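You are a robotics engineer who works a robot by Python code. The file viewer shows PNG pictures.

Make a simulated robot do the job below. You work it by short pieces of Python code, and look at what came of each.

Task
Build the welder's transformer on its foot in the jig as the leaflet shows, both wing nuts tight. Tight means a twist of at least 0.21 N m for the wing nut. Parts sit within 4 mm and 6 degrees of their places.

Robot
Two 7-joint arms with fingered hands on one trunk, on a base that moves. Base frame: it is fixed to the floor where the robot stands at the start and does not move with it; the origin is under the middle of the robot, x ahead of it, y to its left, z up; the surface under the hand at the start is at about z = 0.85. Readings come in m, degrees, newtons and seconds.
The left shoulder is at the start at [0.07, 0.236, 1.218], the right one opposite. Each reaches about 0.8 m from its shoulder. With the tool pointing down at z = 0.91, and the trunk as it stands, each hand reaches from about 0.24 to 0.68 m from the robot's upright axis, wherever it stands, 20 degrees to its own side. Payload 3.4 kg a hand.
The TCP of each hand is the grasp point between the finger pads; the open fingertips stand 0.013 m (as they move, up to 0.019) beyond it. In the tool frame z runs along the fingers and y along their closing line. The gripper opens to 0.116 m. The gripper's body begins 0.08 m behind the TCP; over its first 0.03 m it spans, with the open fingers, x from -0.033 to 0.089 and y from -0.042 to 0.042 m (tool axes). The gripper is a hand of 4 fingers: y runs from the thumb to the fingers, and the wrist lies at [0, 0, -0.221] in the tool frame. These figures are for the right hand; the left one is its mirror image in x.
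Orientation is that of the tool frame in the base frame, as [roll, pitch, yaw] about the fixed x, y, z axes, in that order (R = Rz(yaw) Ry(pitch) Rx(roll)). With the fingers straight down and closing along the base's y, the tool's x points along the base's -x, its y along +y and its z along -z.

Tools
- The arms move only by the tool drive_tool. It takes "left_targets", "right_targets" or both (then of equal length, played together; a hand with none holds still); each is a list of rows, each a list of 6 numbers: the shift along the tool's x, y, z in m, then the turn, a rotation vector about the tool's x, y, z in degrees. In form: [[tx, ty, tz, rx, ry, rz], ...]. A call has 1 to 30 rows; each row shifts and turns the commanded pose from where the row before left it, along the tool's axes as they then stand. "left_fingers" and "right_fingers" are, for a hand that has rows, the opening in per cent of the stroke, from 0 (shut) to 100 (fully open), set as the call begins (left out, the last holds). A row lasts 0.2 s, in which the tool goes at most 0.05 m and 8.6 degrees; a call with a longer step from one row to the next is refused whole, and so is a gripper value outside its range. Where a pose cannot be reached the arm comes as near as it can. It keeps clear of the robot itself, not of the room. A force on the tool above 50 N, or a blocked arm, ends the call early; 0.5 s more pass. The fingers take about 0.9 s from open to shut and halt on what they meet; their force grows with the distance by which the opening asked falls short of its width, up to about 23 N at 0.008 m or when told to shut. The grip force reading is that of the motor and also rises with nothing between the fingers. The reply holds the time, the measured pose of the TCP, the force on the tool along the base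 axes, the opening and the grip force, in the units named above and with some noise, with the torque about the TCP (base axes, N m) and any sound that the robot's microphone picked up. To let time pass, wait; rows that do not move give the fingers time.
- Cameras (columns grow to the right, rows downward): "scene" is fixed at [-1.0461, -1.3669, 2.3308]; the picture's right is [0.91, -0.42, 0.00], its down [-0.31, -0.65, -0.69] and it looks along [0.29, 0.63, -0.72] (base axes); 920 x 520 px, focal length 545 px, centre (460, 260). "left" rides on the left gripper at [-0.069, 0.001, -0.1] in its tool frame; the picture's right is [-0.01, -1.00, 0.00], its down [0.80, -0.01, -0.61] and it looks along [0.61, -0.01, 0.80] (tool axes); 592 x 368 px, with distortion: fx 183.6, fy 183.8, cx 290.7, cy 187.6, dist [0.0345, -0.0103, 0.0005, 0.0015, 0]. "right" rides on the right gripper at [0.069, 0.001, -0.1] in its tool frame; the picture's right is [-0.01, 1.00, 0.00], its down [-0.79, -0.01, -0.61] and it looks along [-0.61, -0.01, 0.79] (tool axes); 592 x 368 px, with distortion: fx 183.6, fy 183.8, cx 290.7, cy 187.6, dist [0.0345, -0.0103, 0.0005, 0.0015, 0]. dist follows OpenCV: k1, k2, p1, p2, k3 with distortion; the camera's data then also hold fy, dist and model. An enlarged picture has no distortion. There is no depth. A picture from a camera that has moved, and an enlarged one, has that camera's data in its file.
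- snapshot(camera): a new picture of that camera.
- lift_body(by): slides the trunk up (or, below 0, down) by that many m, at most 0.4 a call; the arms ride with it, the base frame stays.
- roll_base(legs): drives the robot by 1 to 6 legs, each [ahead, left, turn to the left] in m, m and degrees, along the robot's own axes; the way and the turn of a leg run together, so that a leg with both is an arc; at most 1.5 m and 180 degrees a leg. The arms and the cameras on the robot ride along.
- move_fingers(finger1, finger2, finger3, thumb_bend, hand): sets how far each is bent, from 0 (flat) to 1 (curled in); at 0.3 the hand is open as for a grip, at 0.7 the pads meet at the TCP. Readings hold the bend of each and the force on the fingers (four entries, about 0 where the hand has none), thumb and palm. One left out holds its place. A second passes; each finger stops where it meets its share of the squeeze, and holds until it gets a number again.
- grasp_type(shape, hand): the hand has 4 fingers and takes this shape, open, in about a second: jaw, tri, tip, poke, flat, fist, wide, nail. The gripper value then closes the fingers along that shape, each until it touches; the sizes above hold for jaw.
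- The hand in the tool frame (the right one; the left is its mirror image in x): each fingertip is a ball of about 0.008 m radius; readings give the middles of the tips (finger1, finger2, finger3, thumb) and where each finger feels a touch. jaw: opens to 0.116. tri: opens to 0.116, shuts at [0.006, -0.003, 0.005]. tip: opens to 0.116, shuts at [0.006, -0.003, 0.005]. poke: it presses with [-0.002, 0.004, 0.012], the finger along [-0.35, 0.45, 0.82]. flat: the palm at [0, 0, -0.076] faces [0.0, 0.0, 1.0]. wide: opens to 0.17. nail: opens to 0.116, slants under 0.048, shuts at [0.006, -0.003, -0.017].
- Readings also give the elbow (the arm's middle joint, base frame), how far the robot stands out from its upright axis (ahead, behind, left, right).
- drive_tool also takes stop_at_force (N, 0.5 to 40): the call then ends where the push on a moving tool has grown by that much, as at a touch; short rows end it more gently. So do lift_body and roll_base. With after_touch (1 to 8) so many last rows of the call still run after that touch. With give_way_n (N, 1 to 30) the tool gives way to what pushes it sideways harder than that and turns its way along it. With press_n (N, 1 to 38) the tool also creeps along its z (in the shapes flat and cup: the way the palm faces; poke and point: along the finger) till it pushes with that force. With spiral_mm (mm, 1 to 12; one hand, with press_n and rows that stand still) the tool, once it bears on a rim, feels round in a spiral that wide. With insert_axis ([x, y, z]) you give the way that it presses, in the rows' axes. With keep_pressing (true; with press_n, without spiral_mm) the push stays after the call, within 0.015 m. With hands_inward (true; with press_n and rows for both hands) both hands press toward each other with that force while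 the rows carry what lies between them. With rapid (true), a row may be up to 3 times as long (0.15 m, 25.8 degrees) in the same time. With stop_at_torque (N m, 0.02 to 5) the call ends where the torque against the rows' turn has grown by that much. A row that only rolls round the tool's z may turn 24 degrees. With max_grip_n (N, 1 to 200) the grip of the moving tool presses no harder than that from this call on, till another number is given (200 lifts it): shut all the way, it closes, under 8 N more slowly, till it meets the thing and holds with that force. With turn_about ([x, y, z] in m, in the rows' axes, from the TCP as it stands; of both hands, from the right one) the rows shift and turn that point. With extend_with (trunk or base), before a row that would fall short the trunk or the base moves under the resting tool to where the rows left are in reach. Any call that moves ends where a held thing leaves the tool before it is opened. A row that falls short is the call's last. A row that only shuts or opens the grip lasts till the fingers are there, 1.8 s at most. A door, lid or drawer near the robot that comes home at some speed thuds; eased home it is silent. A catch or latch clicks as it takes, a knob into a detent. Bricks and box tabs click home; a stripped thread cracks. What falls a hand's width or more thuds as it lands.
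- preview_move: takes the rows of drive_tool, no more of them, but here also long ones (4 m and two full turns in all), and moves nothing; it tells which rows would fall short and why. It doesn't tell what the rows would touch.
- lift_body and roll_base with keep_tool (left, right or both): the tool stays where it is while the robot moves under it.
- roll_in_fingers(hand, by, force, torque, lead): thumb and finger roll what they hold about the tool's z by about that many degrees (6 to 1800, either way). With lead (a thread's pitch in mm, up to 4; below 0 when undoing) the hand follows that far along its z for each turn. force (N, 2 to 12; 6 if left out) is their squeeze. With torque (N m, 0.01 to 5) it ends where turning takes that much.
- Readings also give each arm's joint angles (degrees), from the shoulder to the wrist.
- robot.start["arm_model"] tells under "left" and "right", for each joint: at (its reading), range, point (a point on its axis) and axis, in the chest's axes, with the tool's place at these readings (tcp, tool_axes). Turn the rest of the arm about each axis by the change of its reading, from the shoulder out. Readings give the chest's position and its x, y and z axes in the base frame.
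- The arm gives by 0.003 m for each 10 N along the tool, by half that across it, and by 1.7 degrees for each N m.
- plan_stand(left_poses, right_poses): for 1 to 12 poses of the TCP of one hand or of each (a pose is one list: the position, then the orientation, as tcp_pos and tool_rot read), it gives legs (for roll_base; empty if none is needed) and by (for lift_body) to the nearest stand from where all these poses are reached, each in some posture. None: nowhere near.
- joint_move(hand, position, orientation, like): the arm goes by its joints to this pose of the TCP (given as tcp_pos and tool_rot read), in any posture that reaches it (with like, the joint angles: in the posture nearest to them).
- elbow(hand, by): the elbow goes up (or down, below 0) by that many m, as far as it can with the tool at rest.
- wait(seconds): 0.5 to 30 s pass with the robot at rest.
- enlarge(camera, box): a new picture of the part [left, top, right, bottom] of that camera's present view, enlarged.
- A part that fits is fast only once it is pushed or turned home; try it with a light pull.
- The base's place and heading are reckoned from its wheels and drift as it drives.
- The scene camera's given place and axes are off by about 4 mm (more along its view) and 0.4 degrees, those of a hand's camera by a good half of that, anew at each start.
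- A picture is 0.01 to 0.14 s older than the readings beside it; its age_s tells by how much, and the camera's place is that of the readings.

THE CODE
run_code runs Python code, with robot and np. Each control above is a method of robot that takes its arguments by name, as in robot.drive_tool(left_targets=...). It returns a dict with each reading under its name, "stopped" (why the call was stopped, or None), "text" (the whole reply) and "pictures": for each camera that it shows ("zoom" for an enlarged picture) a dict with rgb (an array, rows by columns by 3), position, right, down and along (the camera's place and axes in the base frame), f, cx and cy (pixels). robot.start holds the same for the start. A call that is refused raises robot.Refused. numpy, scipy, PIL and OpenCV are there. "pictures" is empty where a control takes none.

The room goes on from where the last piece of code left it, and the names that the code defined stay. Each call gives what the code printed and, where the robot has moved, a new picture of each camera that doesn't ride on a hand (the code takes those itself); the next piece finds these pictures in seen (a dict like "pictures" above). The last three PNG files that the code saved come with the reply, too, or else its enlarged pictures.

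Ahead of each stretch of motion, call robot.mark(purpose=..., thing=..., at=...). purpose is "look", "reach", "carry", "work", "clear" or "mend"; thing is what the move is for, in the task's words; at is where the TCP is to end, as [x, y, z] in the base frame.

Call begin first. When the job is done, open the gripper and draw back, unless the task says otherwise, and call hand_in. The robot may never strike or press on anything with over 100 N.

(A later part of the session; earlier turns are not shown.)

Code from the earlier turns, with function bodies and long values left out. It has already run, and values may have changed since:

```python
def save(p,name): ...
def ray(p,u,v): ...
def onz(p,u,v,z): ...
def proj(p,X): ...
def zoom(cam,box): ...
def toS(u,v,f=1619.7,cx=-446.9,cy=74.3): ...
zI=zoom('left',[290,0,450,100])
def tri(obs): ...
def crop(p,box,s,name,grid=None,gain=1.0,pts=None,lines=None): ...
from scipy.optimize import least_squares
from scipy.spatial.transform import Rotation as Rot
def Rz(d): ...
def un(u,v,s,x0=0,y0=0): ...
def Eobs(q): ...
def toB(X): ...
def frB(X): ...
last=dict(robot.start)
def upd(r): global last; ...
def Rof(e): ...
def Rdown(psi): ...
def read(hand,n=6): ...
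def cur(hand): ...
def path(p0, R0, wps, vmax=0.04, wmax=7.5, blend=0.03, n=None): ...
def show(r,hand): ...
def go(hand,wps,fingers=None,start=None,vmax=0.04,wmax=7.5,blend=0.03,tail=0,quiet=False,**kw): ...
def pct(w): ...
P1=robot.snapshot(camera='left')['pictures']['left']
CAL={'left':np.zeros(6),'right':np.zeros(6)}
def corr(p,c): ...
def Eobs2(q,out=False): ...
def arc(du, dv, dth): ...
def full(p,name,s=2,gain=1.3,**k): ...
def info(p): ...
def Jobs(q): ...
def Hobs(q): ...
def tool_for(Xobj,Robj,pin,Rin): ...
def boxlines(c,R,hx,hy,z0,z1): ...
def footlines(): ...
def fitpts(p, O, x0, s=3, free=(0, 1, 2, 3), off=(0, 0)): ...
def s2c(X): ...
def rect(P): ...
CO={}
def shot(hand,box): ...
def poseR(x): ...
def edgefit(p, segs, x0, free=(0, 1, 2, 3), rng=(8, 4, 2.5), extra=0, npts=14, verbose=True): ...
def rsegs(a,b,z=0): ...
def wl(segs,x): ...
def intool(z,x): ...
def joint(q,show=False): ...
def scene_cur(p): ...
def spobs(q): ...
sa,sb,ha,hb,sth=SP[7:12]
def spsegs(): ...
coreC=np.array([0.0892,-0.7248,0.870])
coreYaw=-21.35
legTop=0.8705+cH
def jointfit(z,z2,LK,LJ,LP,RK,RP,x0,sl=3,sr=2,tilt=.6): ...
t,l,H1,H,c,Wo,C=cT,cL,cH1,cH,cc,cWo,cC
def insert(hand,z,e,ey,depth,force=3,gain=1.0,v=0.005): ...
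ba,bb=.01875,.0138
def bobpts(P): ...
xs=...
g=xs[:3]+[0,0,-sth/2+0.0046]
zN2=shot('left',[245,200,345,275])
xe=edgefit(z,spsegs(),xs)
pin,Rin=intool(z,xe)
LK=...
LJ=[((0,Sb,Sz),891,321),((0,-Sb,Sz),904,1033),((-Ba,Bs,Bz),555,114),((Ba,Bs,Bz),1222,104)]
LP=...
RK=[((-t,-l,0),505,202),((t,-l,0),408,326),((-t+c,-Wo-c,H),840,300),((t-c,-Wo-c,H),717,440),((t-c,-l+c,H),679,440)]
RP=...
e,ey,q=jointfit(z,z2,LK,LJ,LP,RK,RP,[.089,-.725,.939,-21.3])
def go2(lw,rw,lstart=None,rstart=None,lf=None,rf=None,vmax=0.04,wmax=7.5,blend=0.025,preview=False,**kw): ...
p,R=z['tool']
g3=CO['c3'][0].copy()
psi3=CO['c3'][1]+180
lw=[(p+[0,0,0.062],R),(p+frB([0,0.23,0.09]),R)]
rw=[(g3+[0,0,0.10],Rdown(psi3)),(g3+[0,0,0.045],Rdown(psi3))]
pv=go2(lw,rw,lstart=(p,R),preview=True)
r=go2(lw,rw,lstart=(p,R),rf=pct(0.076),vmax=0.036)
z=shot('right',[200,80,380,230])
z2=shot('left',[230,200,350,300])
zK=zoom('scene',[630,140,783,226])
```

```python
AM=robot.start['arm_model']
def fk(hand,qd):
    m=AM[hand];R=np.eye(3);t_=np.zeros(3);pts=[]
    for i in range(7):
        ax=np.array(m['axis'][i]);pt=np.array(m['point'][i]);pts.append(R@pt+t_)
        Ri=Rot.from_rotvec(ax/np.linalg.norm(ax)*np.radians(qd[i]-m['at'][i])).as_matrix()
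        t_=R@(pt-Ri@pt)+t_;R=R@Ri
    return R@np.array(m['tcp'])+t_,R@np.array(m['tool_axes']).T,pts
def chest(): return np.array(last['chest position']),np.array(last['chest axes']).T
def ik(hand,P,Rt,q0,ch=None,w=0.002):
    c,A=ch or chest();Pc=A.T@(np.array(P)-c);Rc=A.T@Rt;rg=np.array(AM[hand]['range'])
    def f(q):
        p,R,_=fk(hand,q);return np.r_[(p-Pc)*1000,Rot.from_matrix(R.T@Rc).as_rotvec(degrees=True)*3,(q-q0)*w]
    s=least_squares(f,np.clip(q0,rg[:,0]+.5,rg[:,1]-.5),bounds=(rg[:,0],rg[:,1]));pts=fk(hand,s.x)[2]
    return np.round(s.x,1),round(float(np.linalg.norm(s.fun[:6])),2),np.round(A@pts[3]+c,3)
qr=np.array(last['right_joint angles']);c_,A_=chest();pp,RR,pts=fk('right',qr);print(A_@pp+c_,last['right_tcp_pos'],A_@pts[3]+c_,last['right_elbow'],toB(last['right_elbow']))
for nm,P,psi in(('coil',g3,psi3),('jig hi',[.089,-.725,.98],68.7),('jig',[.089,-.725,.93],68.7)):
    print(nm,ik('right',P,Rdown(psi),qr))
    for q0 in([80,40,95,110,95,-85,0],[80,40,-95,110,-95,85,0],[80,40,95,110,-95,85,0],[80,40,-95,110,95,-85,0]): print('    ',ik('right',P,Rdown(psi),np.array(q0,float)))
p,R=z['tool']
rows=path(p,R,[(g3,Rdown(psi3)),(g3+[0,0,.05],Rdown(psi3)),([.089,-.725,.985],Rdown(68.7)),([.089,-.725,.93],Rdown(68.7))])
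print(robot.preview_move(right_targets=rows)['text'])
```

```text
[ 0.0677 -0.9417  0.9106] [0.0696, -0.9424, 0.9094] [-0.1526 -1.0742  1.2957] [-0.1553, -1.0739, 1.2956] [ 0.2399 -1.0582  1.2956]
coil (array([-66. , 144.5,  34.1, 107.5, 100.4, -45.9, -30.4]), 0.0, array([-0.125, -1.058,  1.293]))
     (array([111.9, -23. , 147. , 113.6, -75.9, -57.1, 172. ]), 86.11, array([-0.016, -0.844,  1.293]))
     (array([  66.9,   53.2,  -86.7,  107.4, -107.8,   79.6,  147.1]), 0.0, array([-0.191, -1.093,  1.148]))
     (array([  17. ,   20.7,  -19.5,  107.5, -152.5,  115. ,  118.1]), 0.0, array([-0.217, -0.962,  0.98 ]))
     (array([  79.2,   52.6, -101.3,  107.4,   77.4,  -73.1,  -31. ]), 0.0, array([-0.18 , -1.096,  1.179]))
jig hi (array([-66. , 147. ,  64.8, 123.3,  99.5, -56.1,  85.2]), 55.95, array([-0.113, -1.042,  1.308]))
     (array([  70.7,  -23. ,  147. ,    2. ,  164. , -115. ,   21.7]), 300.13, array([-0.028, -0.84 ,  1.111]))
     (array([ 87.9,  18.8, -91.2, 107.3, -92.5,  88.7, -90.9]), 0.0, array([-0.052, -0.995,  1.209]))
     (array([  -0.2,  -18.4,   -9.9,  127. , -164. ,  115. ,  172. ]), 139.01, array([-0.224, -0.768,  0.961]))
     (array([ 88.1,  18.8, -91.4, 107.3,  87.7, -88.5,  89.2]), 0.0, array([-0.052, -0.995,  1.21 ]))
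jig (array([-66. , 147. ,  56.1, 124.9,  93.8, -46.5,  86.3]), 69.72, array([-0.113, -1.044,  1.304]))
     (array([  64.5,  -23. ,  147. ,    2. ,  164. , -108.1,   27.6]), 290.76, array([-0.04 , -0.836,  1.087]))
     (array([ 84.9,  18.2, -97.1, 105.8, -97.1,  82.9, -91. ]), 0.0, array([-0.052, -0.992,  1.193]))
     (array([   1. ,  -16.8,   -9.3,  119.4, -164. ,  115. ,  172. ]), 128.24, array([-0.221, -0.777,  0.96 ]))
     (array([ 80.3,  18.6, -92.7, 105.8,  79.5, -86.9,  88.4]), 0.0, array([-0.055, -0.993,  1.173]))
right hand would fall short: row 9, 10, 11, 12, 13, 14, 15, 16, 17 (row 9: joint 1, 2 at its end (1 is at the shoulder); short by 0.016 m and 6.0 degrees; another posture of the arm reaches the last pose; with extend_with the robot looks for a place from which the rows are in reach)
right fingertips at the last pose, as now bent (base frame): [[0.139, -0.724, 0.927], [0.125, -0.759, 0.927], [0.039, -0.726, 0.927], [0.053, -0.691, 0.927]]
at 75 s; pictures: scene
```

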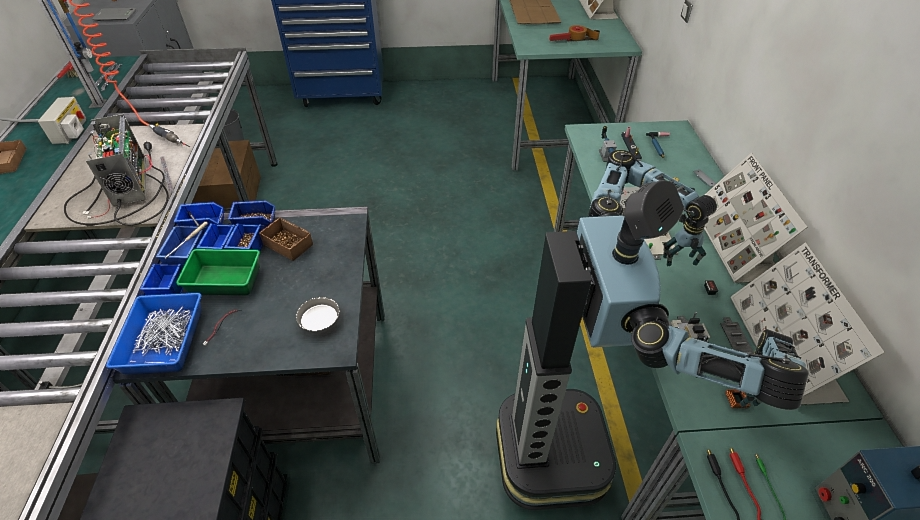

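```python
def chB(u,v,zc=1.22,head=-21): return frB([u,v,zc]),Rz(head)
def margin(hand,q):
    rg=np.array(AM[hand]['range']);return np.round(np.minimum(q-rg[:,0],rg[:,1]-q).min(),1)
def bestik(hand,P,Rt,q0,ch):
    c,A=ch;Pc=A.T@(np.array(P)-c);Rc=A.T@Rt;rg=np.array(AM[hand]['range'])
    def f(q):
        p,R,_=fk(hand,q);m=np.minimum(q-rg[:,0],rg[:,1]-q);return np.r_[(p-Pc)*1000,Rot.from_matrix(R.T@Rc).as_rotvec(degrees=True)*3,0.02*np.maximum(25-m,0),(q-q0)*.0005]
    s=least_squares(f,np.clip(q0,rg[:,0]+.5,rg[:,1]-.5),bounds=(rg[:,0],rg[:,1]));pts=fk(hand,s.x)[2]
    return np.round(s.x),round(float(np.linalg.norm(s.fun[:6])),1),margin(hand,s.x),np.round(Rz(21)@(A@pts[3]+c),2)
jB=toB(coreC);print(jB,toB([-.2648,-.5989,0]))
for u in(-.03,.03):
  for v in(-.50,-.44,-.38):
    print(u,v)
    for zz in(.93,.99): print('   R jig',zz,bestik('right',frB([jB[0],jB[1],zz]),Rdown(68.7),qr,chB(u,v)))
    print('   R nut',bestik('right',frB([.5,-.785,.865]),Rdown(68.7),qr,chB(u,v)))
    print('   L jig',bestik('left',frB([jB[0],jB[1],.95]),Rdown(-111.3),np.array(last['left_joint angles']),chB(u,v)))
zKc=scene_cur(zK)
for n,(u,v,zz) in dict(c1=(759,376,.863),c2=(838,356,.863),c3=(965,559,.863),h1=(823,385,.863),h2=(986,526,.863),I=(774,578,.86)).items(): print(n,toB(onz(zKc,*un(u,v,2),zz)))
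zIc=corr(zI,CAL['left'])
for n,(u,v,zz) in dict(a=(241,11,.86),b=(376,137,.86),c=(431,64,.86),leaf=(428,197,.852)).items(): print(n,toB(s2c(onz(zIc,u,v,zz))))
for n,(u,v,zz) in dict(a=(923,395,.86),b=(964,402,.86),knob=(922,350,.867),cl1=(1079,398,.863),cl2=(1146,382,.863),cl3=(1164,238,.863),h=(1119,378,.863)).items(): print(n,toB(s2c(onz(corr(P1,CAL['left']),*un(u,v,2),zz))))
```

```text
[ 0.343  -0.6447  0.87  ] [-0.0326 -0.654   0.    ]
-0.03 -0.5
   R jig 0.93 (array([-59., 144.,  44., 123.,  98., -55.,  75.]), 0.0, np.float64(3.1), array([ 0.25, -0.88,  1.32]))
   R jig 0.99 (array([-53., 140.,  49., 125., 106., -63.,  71.]), 0.0, np.float64(7.3), array([ 0.23, -0.89,  1.34]))
   R nut (array([-66., 147.,  26.,  85., 123., -42.,  27.]), 15.7, np.float64(0.0), array([ 0.26, -0.87,  1.29]))
   L jig (array([ 81., -11., -90.,  75., -99.,  90.,  86.]), 0.0, np.float64(11.7), array([ 0.3 , -0.34,  1.18]))
-0.03 -0.44
   R jig 0.93 (array([-53., 134.,  35., 126.,  97., -55.,  65.]), 0.0, np.float64(13.0), array([ 0.21, -0.86,  1.32]))
   R jig 0.99 (array([-46., 129.,  40., 128., 104., -65.,  62.]), 0.0, np.float64(16.4), array([ 0.19, -0.88,  1.33]))
   R nut (array([-66., 147.,  18.,  79., 135., -43.,  13.]), 7.8, np.float64(0.0), array([ 0.26, -0.82,  1.29]))
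   L jig (array([ 81., -23., -90.,  60., -99.,  87.,  83.]), 7.6, np.float64(0.0), array([ 0.27, -0.34,  1.18]))
-0.03 -0.38
   R jig 0.93 (array([-45., 125.,  24., 126.,  97., -55.,  54.]), 0.0, np.float64(18.2), array([ 0.17, -0.83,  1.32]))
   R jig 0.99 (array([-35., 121.,  26., 128., 104., -65.,  51.]), 0.0, np.float64(16.4), array([ 0.14, -0.84,  1.33]))
   R nut (array([-66., 147.,  10.,  72., 147., -43.,  -2.]), 7.6, np.float64(0.0), array([ 0.26, -0.76,  1.29]))
   L jig (array([  80.,  -23.,  -90.,   62., -101.,   78.,   85.]), 43.9, np.float64(0.0), array([ 0.27, -0.28,  1.18]))
0.03 -0.5
   R jig 0.93 (array([-57., 141.,  42., 136.,  91., -55.,  86.]), 0.0, np.float64(6.0), array([ 0.3 , -0.89,  1.33]))
   R jig 0.99 (array([-50., 136.,  49., 138., 102., -63.,  81.]), 0.0, np.float64(5.9), array([ 0.27, -0.91,  1.34]))
   R nut (array([-65., 140.,  29.,  97., 110., -46.,  38.]), 0.0, np.float64(0.9), array([ 0.3 , -0.9 ,  1.29]))
   L jig (array([  80.,  -11.,  -91.,   87., -100.,   90.,   98.]), 0.0, np.float64(12.4), array([ 0.36, -0.34,  1.17]))
0.03 -0.44
   R jig 0.93 (array([-48., 129.,  30., 139.,  89., -55.,  75.]), 0.0, np.float64(4.9), array([ 0.25, -0.88,  1.32]))
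   R jig 0.99 (array([-40., 122.,  36., 141., 100., -66.,  70.]), 0.0, np.float64(2.9), array([ 0.22, -0.9 ,  1.33]))
   R nut (array([-62., 135.,  23.,  93., 114., -45.,  26.]), 0.0, np.float64(3.7), array([ 0.29, -0.86,  1.29]))
   L jig (array([  79.,  -23.,  -90.,   71., -101.,   90.,   93.]), 3.0, np.float64(0.0), array([ 0.33, -0.34,  1.17]))
0.03 -0.38
   R jig 0.93 (array([-41., 108.,  22., 139.,  84., -66.,  60.]), 0.0, np.float64(5.0), array([ 0.18, -0.87,  1.28]))
   R jig 0.99 (array([-41.,  99.,  37., 141.,  92., -82.,  57.]), 0.0, np.float64(2.9), array([ 0.15, -0.88,  1.25]))
   R nut (array([-61., 131.,  18.,  87., 120., -45.,  14.]), 0.0, np.float64(5.3), array([ 0.27, -0.81,  1.29]))
   L jig (array([  78.,  -23.,  -90.,   71., -103.,   80.,   93.]), 39.9, np.float64(0.0), array([ 0.33, -0.28,  1.17]))
c1 [0.6761 0.2408 0.863 ]
c2 [0.7096 0.2505 0.863 ]
c3 [0.7101 0.1311 0.863 ]
h1 [0.6975 0.2338 0.863 ]
h2 [0.7249 0.1489 0.863 ]
I [0.6406 0.1291 0.86  ]
a [0.6161 0.1469 0.8604]
b [0.6036 0.069  0.8604]
c [0.6314 0.0635 0.8604]
leaf [0.5959 0.0285 0.8524]
a [0.607  0.154  0.8604]
b [0.6387 0.1472 0.8604]
knob [0.5782 0.1967 0.8674]
cl1 [0.7101 0.1528 0.8634]
cl2 [0.7445 0.1665 0.8634]
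cl3 [0.6691 0.262  0.8634]
h [0.7229 0.1701 0.8634]
at 75 s; pictures: none, as the robot has not moved
```

```python
def simjm(hand,qa,qb,n=21):
    c,A=chest();out=[]
    for s_ in np.linspace(0,1,n):
        p,R,pts=fk(hand,qa+(qb-qa)*s_);out.append(np.r_[toB(A@p+c),np.degrees(np.arccos(-(A@R)[2,2])),toB(A@pts[3]+c)])
    out=np.array(out);a,b=out[0,:3],out[-1,:3];d=(b-a)/np.linalg.norm(b-a)
    tt=np.clip((out[:,:3]-a)@d,0,np.linalg.norm(b-a));dev=np.linalg.norm(out[:,:3]-a-tt[:,None]*d,axis=1)
    return out,dev
Pend=frB([jB[0],jB[1],1.02])
for q0 in([88,19,-91,107,88,-88,89],[70,19,-75,107,75,-95,89],[55,19,-65,107,65,-105,89]):
  qb,eb,elb=ik('right',Pend,Rdown(68.7),np.array(q0,float));print('end',qb,eb,elb)
  for P1 in([.40,-.86,1.02],[.33,-.90,1.02],[.29,-.92,1.02]):
    qa,ea,ela=ik('right',frB(P1),Rdown(140),qr);out,dev=simjm('right',qa,qb)
    print('  ',P1,qa,ea,'dev',dev.max().round(3),'z',out[:,2].min().round(3),out[:,2].max().round(3),'u',out[:,0].min().round(3),out[:,0].max().round(3),'v',out[:,1].min().round(3),'tilt',out[:,3].max().round(),'elbow z',out[:,6].min().round(3))
```

```text
end [ 91.6  18.7 -87.6 107.2  92.3 -92.2  89.2] 0.0 [-0.052 -0.995  1.229]
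code44:4: RuntimeWarning: invalid value encountered in arccos
  p,R,pts=fk(hand,qa+(qb-qa)*s_);out.append(np.r_[toB(A@p+c),np.degrees(np.arccos(-(A@R)[2,2])),toB(A@pts[3]+c)])
   [0.4, -0.86, 1.02] [-49.4 132.3  46.5 114.4 110.5 -70.1 -17.9] 0.0 dev 0.164 z 0.983 1.044 u 0.343 0.409 v -1.024 tilt nan elbow z 1.116
   [0.33, -0.9, 1.02] [-41.5 113.1  42.6 131.4 102.2 -77.7 -15. ] 0.0 dev 0.06 z 0.997 1.025 u 0.33 0.372 v -0.959 tilt nan elbow z 1.105
   [0.29, -0.92, 1.02] [-45.8  97.8  49.8 140.   96.4 -88.1 -15. ] 0.0 dev 0.043 z 1.0 1.031 u 0.29 0.353 v -0.941 tilt nan elbow z 1.085
end [  76.6   16.4  -73.6  107.2   81.  -105.4   88.4] 0.0 [-0.051 -0.984  1.165]
   [0.4, -0.86, 1.02] [-49.4 132.3  46.5 114.4 110.5 -70.1 -17.9] 0.0 dev 0.177 z 0.958 1.041 u 0.343 0.408 v -1.036 tilt nan elbow z 1.089
   [0.33, -0.9, 1.02] [-41.5 113.1  42.6 131.4 102.2 -77.7 -15. ] 0.0 dev 0.074 z 0.975 1.023 u 0.33 0.367 v -0.972 tilt nan elbow z 1.081
   [0.29, -0.92, 1.02] [-45.8  97.8  49.8 140.   96.4 -88.1 -15. ] 0.0 dev 0.055 z 0.982 1.02 u 0.29 0.353 v -0.953 tilt nan elbow z 1.064
end [  66.2   12.4  -64.   107.2   71.9 -115.    85.9] 0.0 [-0.055 -0.965  1.121]
   [0.4, -0.86, 1.02] [-49.4 132.3  46.5 114.4 110.5 -70.1 -17.9] 0.0 dev 0.189 z 0.939 1.038 u 0.343 0.407 v -1.045 tilt nan elbow z 1.064
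   [0.33, -0.9, 1.02] [-41.5 113.1  42.6 131.4 102.2 -77.7 -15. ] 0.0 dev 0.085 z 0.958 1.022 u 0.33 0.362 v -0.982 tilt nan elbow z 1.058
   [0.29, -0.92, 1.02] [-45.8  97.8  49.8 140.   96.4 -88.1 -15. ] 0.0 dev 0.066 z 0.965 1.02 u 0.29 0.353 v -0.963 tilt nan elbow z 1.045
at 75 s; pictures: none, as the robot has not moved
```

```python
def tipcheck(z,tips):
    p,R=z['tool']
    for t_ in tips:
        X=p+R@np.array(t_);ring=[]
        d=X-z['position'];d/=np.linalg.norm(d);e1=np.cross(d,z['down']);e1/=np.linalg.norm(e1);e2=np.cross(d,e1)
        uv=(proj(z,[X+.0082*(np.cos(a)*e1+np.sin(a)*e2) for a in np.linspace(0,6.283,90)])+.5)*3-.5
        print('   left %.0f right %.0f top %.0f'%(uv[:,0].min(),uv[:,0].max(),uv[:,1].min()))
zl=shot('left',[200,80,380,230]); full(zl,'a.png',3)
print(np.round(last['left_fingertips'],4))
w=0.0442;print('left');tipcheck(zl,[[-.019,w,.0045],[.019,w,.0045],[-.019,-w,.0045],[.019,-w,.0045]])
w=0.0462;print('right');tipcheck(z,[[.019,-w,.0047],[-.019,-w,.0047],[.019,w,.0047],[-.019,w,.0047]])
print(CAL)
xc=fitpts(z,bobpts([(707,407),(1048,409),(1032,627),(725,625)]),[*g3,psi3-90]); print(intool(z,xc)[0])
```

```text
[[-0.0195  0.0447  0.0047]
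 [ 0.0193  0.044   0.0042]
 [ 0.0193 -0.0447  0.004 ]
 [-0.0191 -0.0447  0.004 ]]
left
   left 265 right 479 top 423
   left 372 right 546 top 795
   left 1348 right 1564 top 431
   left 1270 right 1444 top 801
right
   left 234 right 444 top 439
   left 348 right 520 top 802
   left 1342 right 1553 top 432
   left 1271 right 1444 top 798
{'left': array([-0.0009, -0.0024, -0.0001, -0.3679, -0.0704,  0.012 ]), 'right': array([-0.0001, -0.0009, -0.0022,  0.092 ,  0.0695, -0.0904])}
fit [ 0.0672 -0.9452  0.862  67.063   0.      0.    ] rms px 0.12 max 0.19
[-0.     -0.0019  0.0466]
at 75 s; pictures: a.png
```

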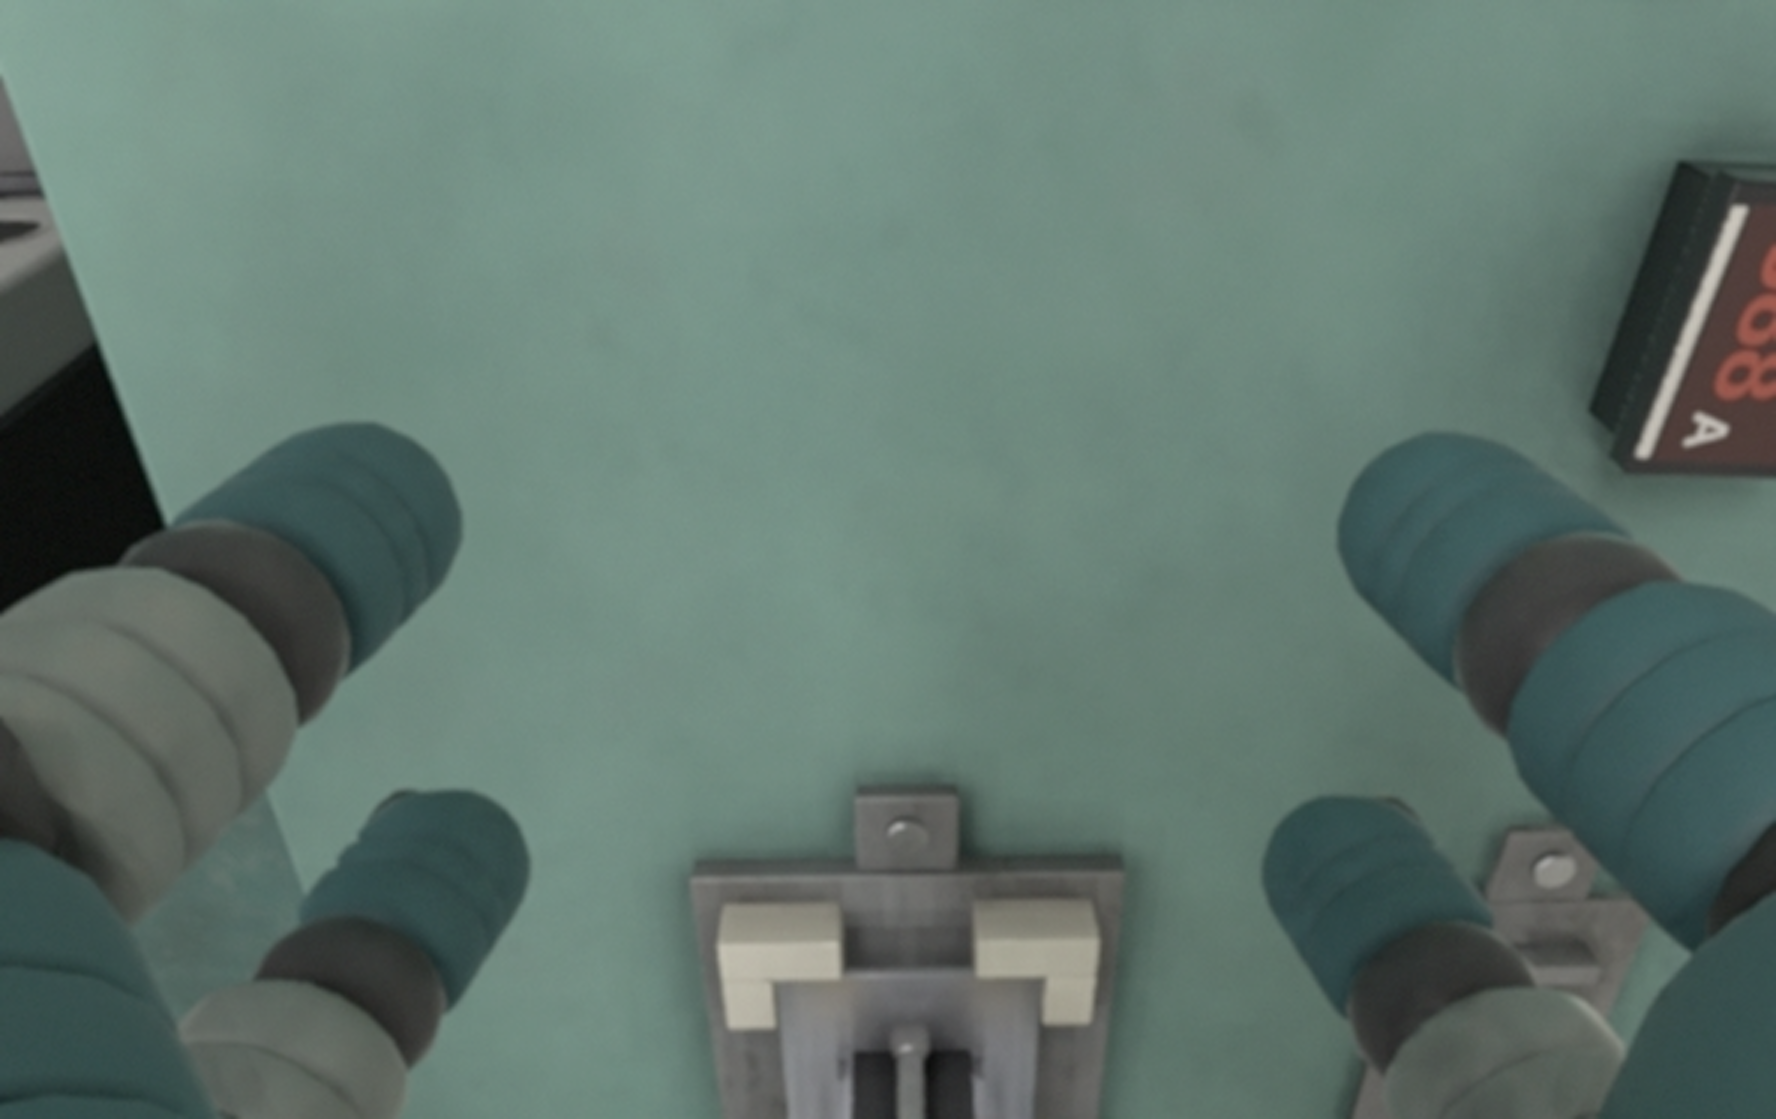

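```python
CAL['left'][0]+=0.001; CAL['right'][0]-=0.00075; CAL['right'][1]+=0.0003
tl=z['tool']; z=corr(z['raw'],CAL['right']); z['tool']=tl
xc=fitpts(z,bobpts([(707,407),(1048,409),(1032,627),(725,625)]),[*g3,psi3-90]); print(intool(z,xc)[0])
g=np.array([xc[0],xc[1],xc[2]+0.001])
r=go('right',[(g,Rdown(xc[3]+90))],start=z['tool'],vmax=0.02,quiet=True); print(r['right_tcp_pos'],r['right_wrist_force'],r['right_joint angles'],r['stopped'])
r=upd(robot.drive_tool(right_targets=[[0]*6],right_fingers=0,max_grip_n=11)); show(r,'right')
z=shot('right',[200,100,380,270]); xe=edgefit(z,rsegs(ba,bb),xc,rng=(6,3,2)); pin,Rin=intool(z,xe); print(pin); full(z,'a.png',2,lines=wl(rsegs(ba,bb),xe))
def simjm(hand,qa,qb,n=21):
    c,A=chest();out=[]
    for s_ in np.linspace(0,1,n):
        p,R,pts=fk(hand,qa+(qb-qa)*s_);out.append(np.r_[toB(A@p+c),np.degrees(np.arccos(np.clip(-(A@R)[2,2],-1,1))),toB(A@pts[3]+c)])
    return np.array(out)
P1=frB([.345,-.885,1.0]);Pend=frB([jB[0],jB[1],1.0])
qa=ik('right',P1,Rdown(140),qr)[0];qb=ik('right',Pend,Rdown(68.7),np.array([95,19,-95,107,95,-88,89.]))[0];print(qa,qb);print(simjm('right',qa,qb,11))
```

```text
fit [ 0.0672 -0.946   0.8622 67.063   0.      0.    ] rms px 0.12 max 0.19
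[-0.0002 -0.0026  0.0464]
[0.0683, -0.9459, 0.865] [0.4, -0.7, -0.4] [-66.8, 143.5, 35.4, 108.0, 98.8, -47.1, -29.0] None
stopped: None t 77.5
  right_tcp_pos [0.0684, -0.9459, 0.8648]
  right_tool_rot [-179.8, -0.1, 157.3]
  right_wrist_force [0.2, -0.3, -0.4]
  right_mean force [0.08, -0.04, -0.1]
  right_wrist_torque [0.03, -0.03, -0.03]
  right_grip_width 0.0527
  right_grip_force 11.0
  right_bend [0.52, 0.52, 0.52, 0.51]
  right_finger forces [9.4, 9.5, 9.4, 0.0, 9.8, 0.0]
  right_fingertips [[0.0193, 0.0348, 0.0042], [-0.0189, 0.0352, 0.0047], [-0.0196, -0.0344, 0.0043], [0.0191, -0.0341, 0.0039]]
  right_touch [[0.0188, 0.0286, 0.0041], [-0.0194, 0.0287, 0.004], [-0.0187, -0.0293, 0.0039], [0.0191, -0.0291, 0.0048]]
  right_joint angles [-66.8, 143.5, 35.4, 108.0, 98.7, -47.1, -29.0]
  {"right joints allow a turn about the tool's z of": [200.0, -140.0], 'robot x, y, heading': [-0.2648, -0.5989, -20.7], 'chest position': [-0.2609, -0.6001, 1.2221]}
edgefit [ 0.0662 -0.9466  0.8631 67.3905  0.      0.    ] med 0.22 inl 1.00
[0.0001 0.0003 0.0006]
[-45.  120.6  40.6 128.1 102.  -70.5 -13.6] [ 94.7  18.7 -94.5 107.5  93.3 -85.7  89. ]
[[ 0.3453 -0.8852  1.0001  0.      0.1662 -1.1124  1.3175]
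 [ 0.3568 -0.9413  1.0098  3.3225  0.1185 -1.1386  1.3022]
 [ 0.358  -0.9688  1.0066  8.8079  0.084  -1.155   1.2678]
 [ 0.3601 -0.9639  0.9946 16.2981  0.0699 -1.1607  1.2219]
 [ 0.3673 -0.9285  0.9831 24.3359  0.0789 -1.1553  1.1747]
 [ 0.3762 -0.8701  0.9802 31.1374  0.1093 -1.1392  1.1366]
 [ 0.3793 -0.8001  0.9878 34.8961  0.155  -1.1132  1.116 ]
 [ 0.3716 -0.7319  1.0001 34.0997  0.207  -1.079   1.1179]
 [ 0.3554 -0.6779  1.0082 27.902   0.2553 -1.0385  1.1426]
 [ 0.3411 -0.6474  1.0068 16.3031  0.2909 -0.9937  1.1864]
 [ 0.3429 -0.6446  0.9999  0.      0.3076 -0.9468  1.2424]]
at 78 s; pictures: scene, a.png
```

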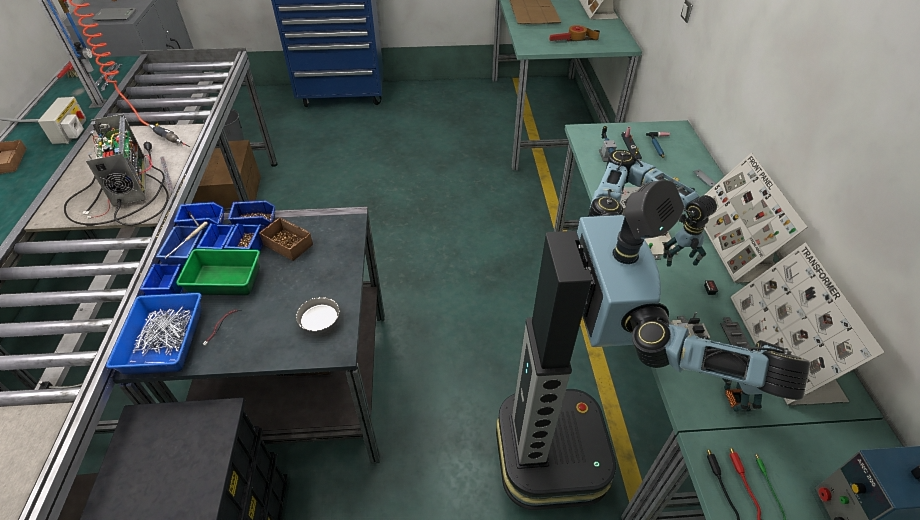

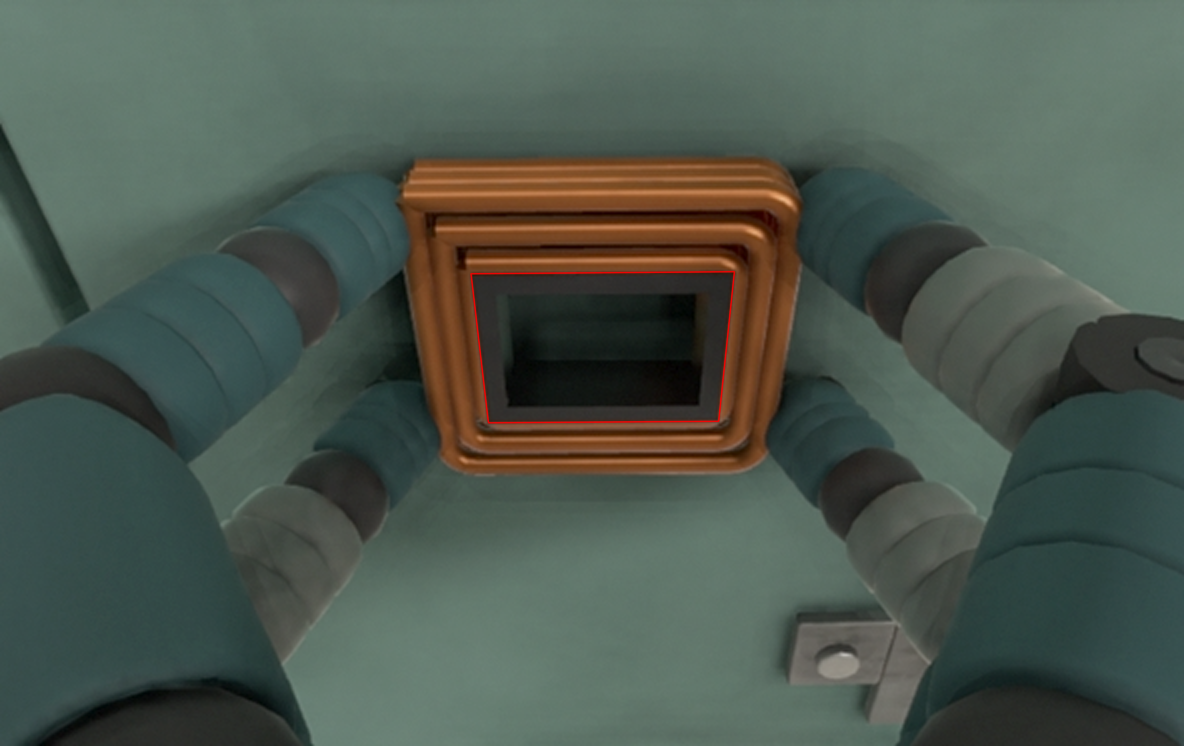

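```python
robot.mark(purpose='carry',thing='second copper coil',at=[float(coreC[0]),float(coreC[1]),0.93])
p,R=z['tool']
r=go('right',[(p+[0,0,0.05],R),(frB([.345,-.885,1.025]),Rdown(140))],start=(p,R),vmax=0.035)
pt,Rt=tool_for([coreC[0],coreC[1],legTop+0.013+0.005],Rz(coreYaw),pin,Rin)
Pend=np.array([pt[0],pt[1],1.025]); qb=ik('right',Pend,Rt,np.array([95,19,-92,107,95,-88,89.]))[0]
out=simjm('right',np.array(r['right_joint angles']),qb,11);print(qb,Rot.from_matrix(Rt).as_euler('xyz',degrees=True));print(out)
if out[:,2].min()>0.985 and r['right_grip_width']>0.05:
    r=upd(robot.joint_move(hand='right',position=[float(x) for x in Pend],orientation=[float(x) for x in Rot.from_matrix(Rt).as_euler('xyz',degrees=True)],like=[float(x) for x in qb])); show(r,'right'); print(r['right_elbow'])
    z=shot('right',[200,20,380,270]); full(z,'a.png',3,gain=1.5)
```

```text
stopped: None t 79.5
  right_tcp_pos [0.0058, -0.9491, 1.0263]
  right_tool_rot [179.4, 0.3, 140.0]
  right_wrist_force [-0.4, 0.7, -1.7]
  right_wrist_torque [-0.02, -0.01, -0.01]
  right_grip_width 0.0527
  right_grip_force 10.5
  right_bend [0.52, 0.52, 0.52, 0.51]
  right_finger forces [9.6, 9.5, 9.4, 0.0, 9.8, 0.0]
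  right_fingertips [[0.0193, 0.0348, 0.0042], [-0.0189, 0.0352, 0.0047], [-0.0196, -0.0344, 0.0043], [0.0191, -0.0341, 0.0039]]
  right_touch [[0.0192, 0.0283, 0.0037], [-0.0192, 0.0287, 0.0045], [-0.019, -0.029, 0.0044], [0.0187, -0.0292, 0.0036]]
  right_joint angles [-33.8, 124.9, 33.8, 128.8, 109.7, -68.1, -15.8]
  {"right joints allow a turn about the tool's z of": [200.0, -160.0], 'robot x, y, heading': [-0.2648, -0.5989, -20.7], 'chest position': [-0.2612, -0.6003, 1.2221]}
[ 95.9  18.9 -91.2 107.3  95.6 -88.7  89.1] [-179.9142   -0.1648   68.4312]
[[ 0.3429 -0.8815  1.0278  0.5621  0.1549 -1.102   1.3507]
 [ 0.357  -0.9321  1.0403  5.4575  0.1093 -1.1321  1.3277]
 [ 0.3611 -0.9575  1.039  11.7694  0.0785 -1.152   1.2877]
 [ 0.3653 -0.9536  1.0286 19.2726  0.0683 -1.1607  1.2386]
 [ 0.373  -0.9219  1.0179 26.8028  0.0807 -1.1576  1.1903]
 [ 0.3811 -0.8685  1.0142 32.8337  0.113  -1.1432  1.1521]
 [ 0.3832 -0.8036  1.0192 35.7874  0.159  -1.1181  1.1317]
 [ 0.3753 -0.739   1.0283 34.3563  0.21   -1.0841  1.1331]
 [ 0.3594 -0.686   1.0341 27.8337  0.2567 -1.0429  1.1562]
 [ 0.3445 -0.653   1.0321 16.2512  0.2908 -0.9968  1.1973]
 [ 0.3425 -0.6442  1.0252  0.      0.3066 -0.9479  1.2496]]
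Traceback (most recent call last):
  File "code47", line 8, in <module>
    r=upd(robot.joint_move(hand='right',position=[float(x) for x in Pend],orientation=[float(x) for x in Rot.from_matrix(Rt).as_euler('xyz',degrees=True)],like=[float(x) for x in qb])); show(r,'right'); print(r['right_elbow'])
          ~~~~~~~~~~~~~~~~^^^^^^^^^^^^^^^^^^^^^^^^^^^^^^^^^^^^^^^^^^^^^^^^^^^^^^^^^^^^^^^^^^^^^^^^^^^^^^^^^^^^^^^^^^^^^^^^^^^^^^^^^^^^^^^^^^^^^^^^^^^^^^^^^^^^^^^^^^^^^^^^^^^^^^^^^^^^^
Refused: it found no way there; nothing moved
at 80 s; pictures: scene
```

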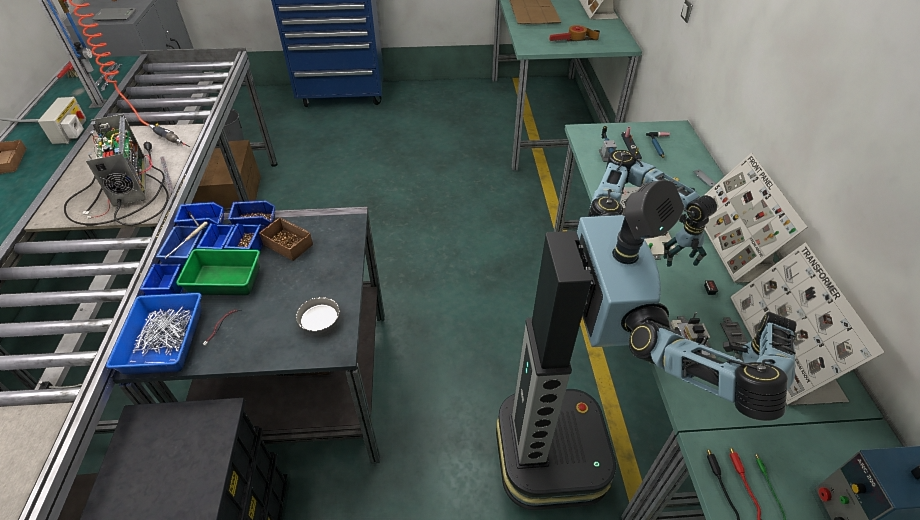

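```python
print(robot.preview_move(right_targets=path(*cur('right'),[(Pend,Rt)]))['text'])
done=False
for vv,psi in((-.70,75),(-.75,85),(-.80,100),(-.85,120)):
    for q0 in([95,19,-92,107,95,-88,89.],[75,30,-75,115,80,-100,60.]):
        P=frB([.35,vv,1.03]);qb=ik('right',P,Rdown(psi),np.array(q0))[0];out=simjm('right',np.array(last['right_joint angles']),qb,21)
        print(vv,qb,'zmin',out[:,2].min().round(3),'tilt',out[:,3].max().round(),'umax',out[:,0].max().round(3))
        if out[:,2].min()<0.98: continue
        try:
            r=upd(robot.joint_move(hand='right',position=[float(x) for x in P],orientation=[180.,0.,float(psi)],like=[float(x) for x in qb]));done=True;break
        except robot.Refused as ex: print('  refused',ex)
    if done:break
if done: show(r,'right'); print(r['right_elbow'])
```

```text
right hand would fall short: row 8, 9, 10, 11 (row 8: joint 1, 2 at its end (1 is at the shoulder); short by 0.025 m and 7.0 degrees; another posture of the arm reaches the last pose; with extend_with the robot looks for a place from which the rows are in reach)
right fingertips at the last pose, as now bent (base frame): [[0.128, -0.72, 1.019], [0.114, -0.755, 1.019], [0.05, -0.73, 1.02], [0.064, -0.695, 1.019]]
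-0.7 [ 96.3  30.1 -90.9 113.8  95.9 -89.8  78. ] zmin 1.018 tilt 31.0 umax 0.371
  refused it found no way there; nothing moved
-0.7 [  77.6   27.7  -72.6  113.8   84.4 -104.8   78. ] zmin 0.997 tilt 24.0 umax 0.364
  refused it found no way there; nothing moved
-0.75 [ 96.1  40.6 -90.8 119.6  95.6 -90.4  63.3] zmin 1.019 tilt 26.0 umax 0.358
  refused it found no way there; nothing moved
-0.75 [  76.7   38.2  -71.   119.6   86.  -104.3   63.5] zmin 1.004 tilt 19.0 umax 0.353
  refused it found no way there; nothing moved
-0.8 [ 95.9  51.1 -90.6 123.7  95.3 -91.2  41.9] zmin 1.019 tilt 21.0 umax 0.35
  refused it found no way there; nothing moved
-0.8 [  75.7   48.8  -69.3  123.7   87.5 -103.2   42.2] zmin 1.01 tilt 15.0 umax 0.35
  refused it found no way there; nothing moved
-0.85 [ 95.7  61.3 -90.4 126.   95.  -92.   14.1] zmin 1.02 tilt 16.0 umax 0.35
  refused it found no way there; nothing moved
-0.85 [  74.9   59.3  -68.   126.    89.  -101.6   14.4] zmin 1.016 tilt 11.0 umax 0.35
  refused it found no way there; nothing moved
at 80 s; pictures: scene
```

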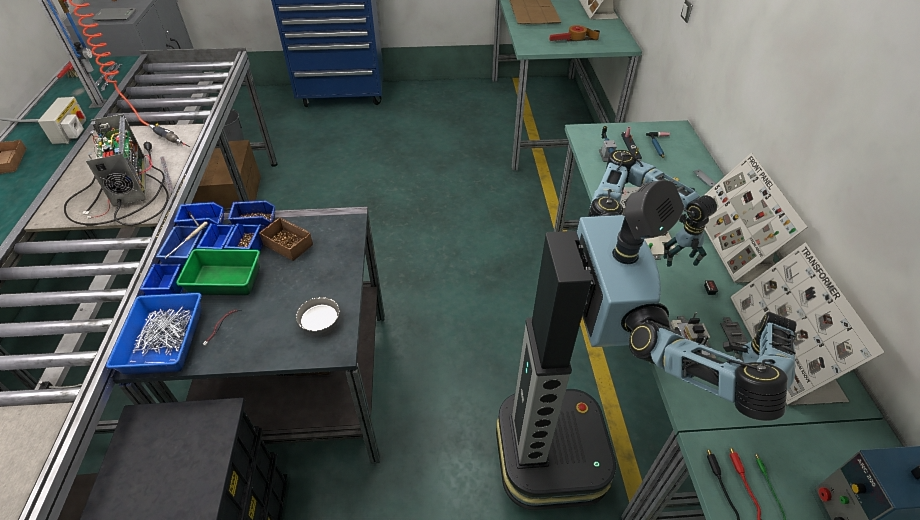

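```python
done=False
eul=[float(x) for x in Rot.from_matrix(Rt).as_euler('xyz',degrees=True)]
for zz,like in((1.025,None),(1.07,True),(1.07,None)):
    P=np.array([pt[0],pt[1],zz]);kw={}
    if like: kw['like']=[float(x) for x in ik('right',P,Rt,np.array([95,19,-92,107,95,-88,89.]))[0]]
    try:
        r=upd(robot.joint_move(hand='right',position=[float(x) for x in P],orientation=eul,**kw));done=True;break
    except robot.Refused as ex: print(zz,like,'refused',ex)
if done: show(r,'right'); print(r['right_elbow']); z=shot('right',[200,20,380,270]); full(z,'a.png',3,gain=1.5)
```

```text
1.025 None refused it found no way there; nothing moved
1.07 True refused it found no way there; nothing moved
1.07 None refused it found no way there; nothing moved
at 80 s; pictures: scene
```

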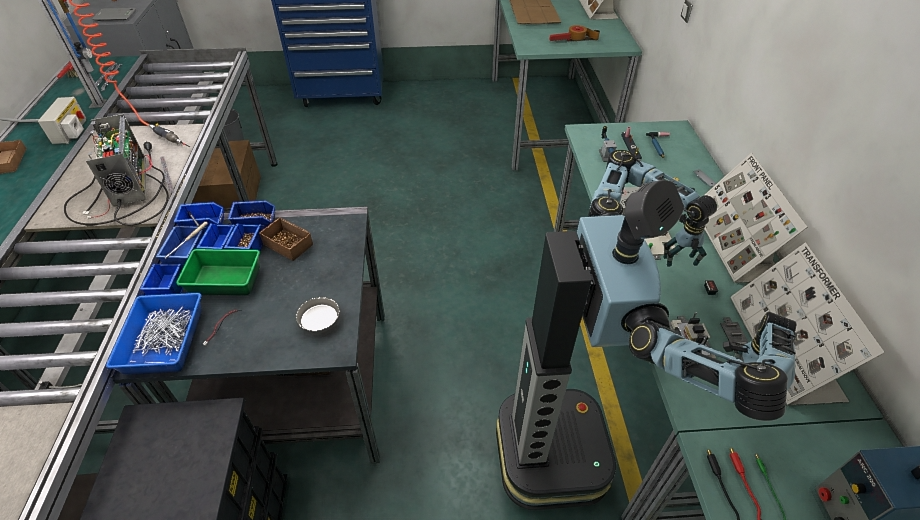

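```python
p,R=cur('right'); hd=last['robot x, y, heading'][2]
d=Rz(-hd)@(pt-p); print(d)
r=upd(robot.roll_base(legs=[[0.0,float(d[1]),0.0]],keep_tool='left')); show(r,'right'); print(r['left_tcp_pos'],r['left_joint angles'])
z=shot('right',[150,20,430,270]); full(z,'a.png',3,gain=1.5)
z2=shot('left',[230,200,350,300]); full(z2,'b.png',2,gain=1.6,lines=footlines())
p,R=cur('right')
print(robot.preview_move(right_targets=path(p,R,[(pt+[0,0,.035],Rt),(pt,Rt),(pt-[0,0,.02],Rt)]))['text'])
```

```text
[-0.0016  0.2392 -0.0779]
stopped: None t 85.0
  right_tcp_pos [0.0884, -0.7266, 1.0262]
  right_tool_rot [179.3, 0.3, 140.0]
  right_wrist_force [0.6, 0.0, -1.6]
  right_wrist_torque [-0.01, -0.01, 0.0]
  right_grip_width 0.0528
  right_grip_force 10.9
  right_bend [0.52, 0.52, 0.52, 0.51]
  right_finger forces [9.2, 9.3, 9.9, 0.0, 8.7, 0.1]
  right_fingertips [[0.0196, 0.0345, 0.0043], [-0.0189, 0.0352, 0.0047], [-0.0196, -0.0344, 0.0043], [0.0191, -0.0341, 0.0039]]
  right_touch [[0.0195, 0.0291, 0.0037], [-0.0197, 0.0292, 0.0039], [-0.0185, -0.0296, 0.0044], [0.0199, -0.0284, 0.0038]]
  right_joint angles [-33.4, 124.8, 33.9, 128.7, 110.1, -68.5, -16.1]
  {'robot x, y, heading': [-0.1847, -0.3756, -20.7], 'chest position': [-0.1779, -0.3781, 1.2197]}
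[0.1707, -0.513, 1.0079] [88.6, 19.8, -86.8, 108.4, -90.7, 92.7, 86.7]
every row is in reach
right fingertips at the last pose, as now bent (base frame): [[0.128, -0.719, 0.923], [0.115, -0.755, 0.923], [0.051, -0.729, 0.924], [0.065, -0.694, 0.924]]
at 85 s; pictures: scene, a.png, b.png
```

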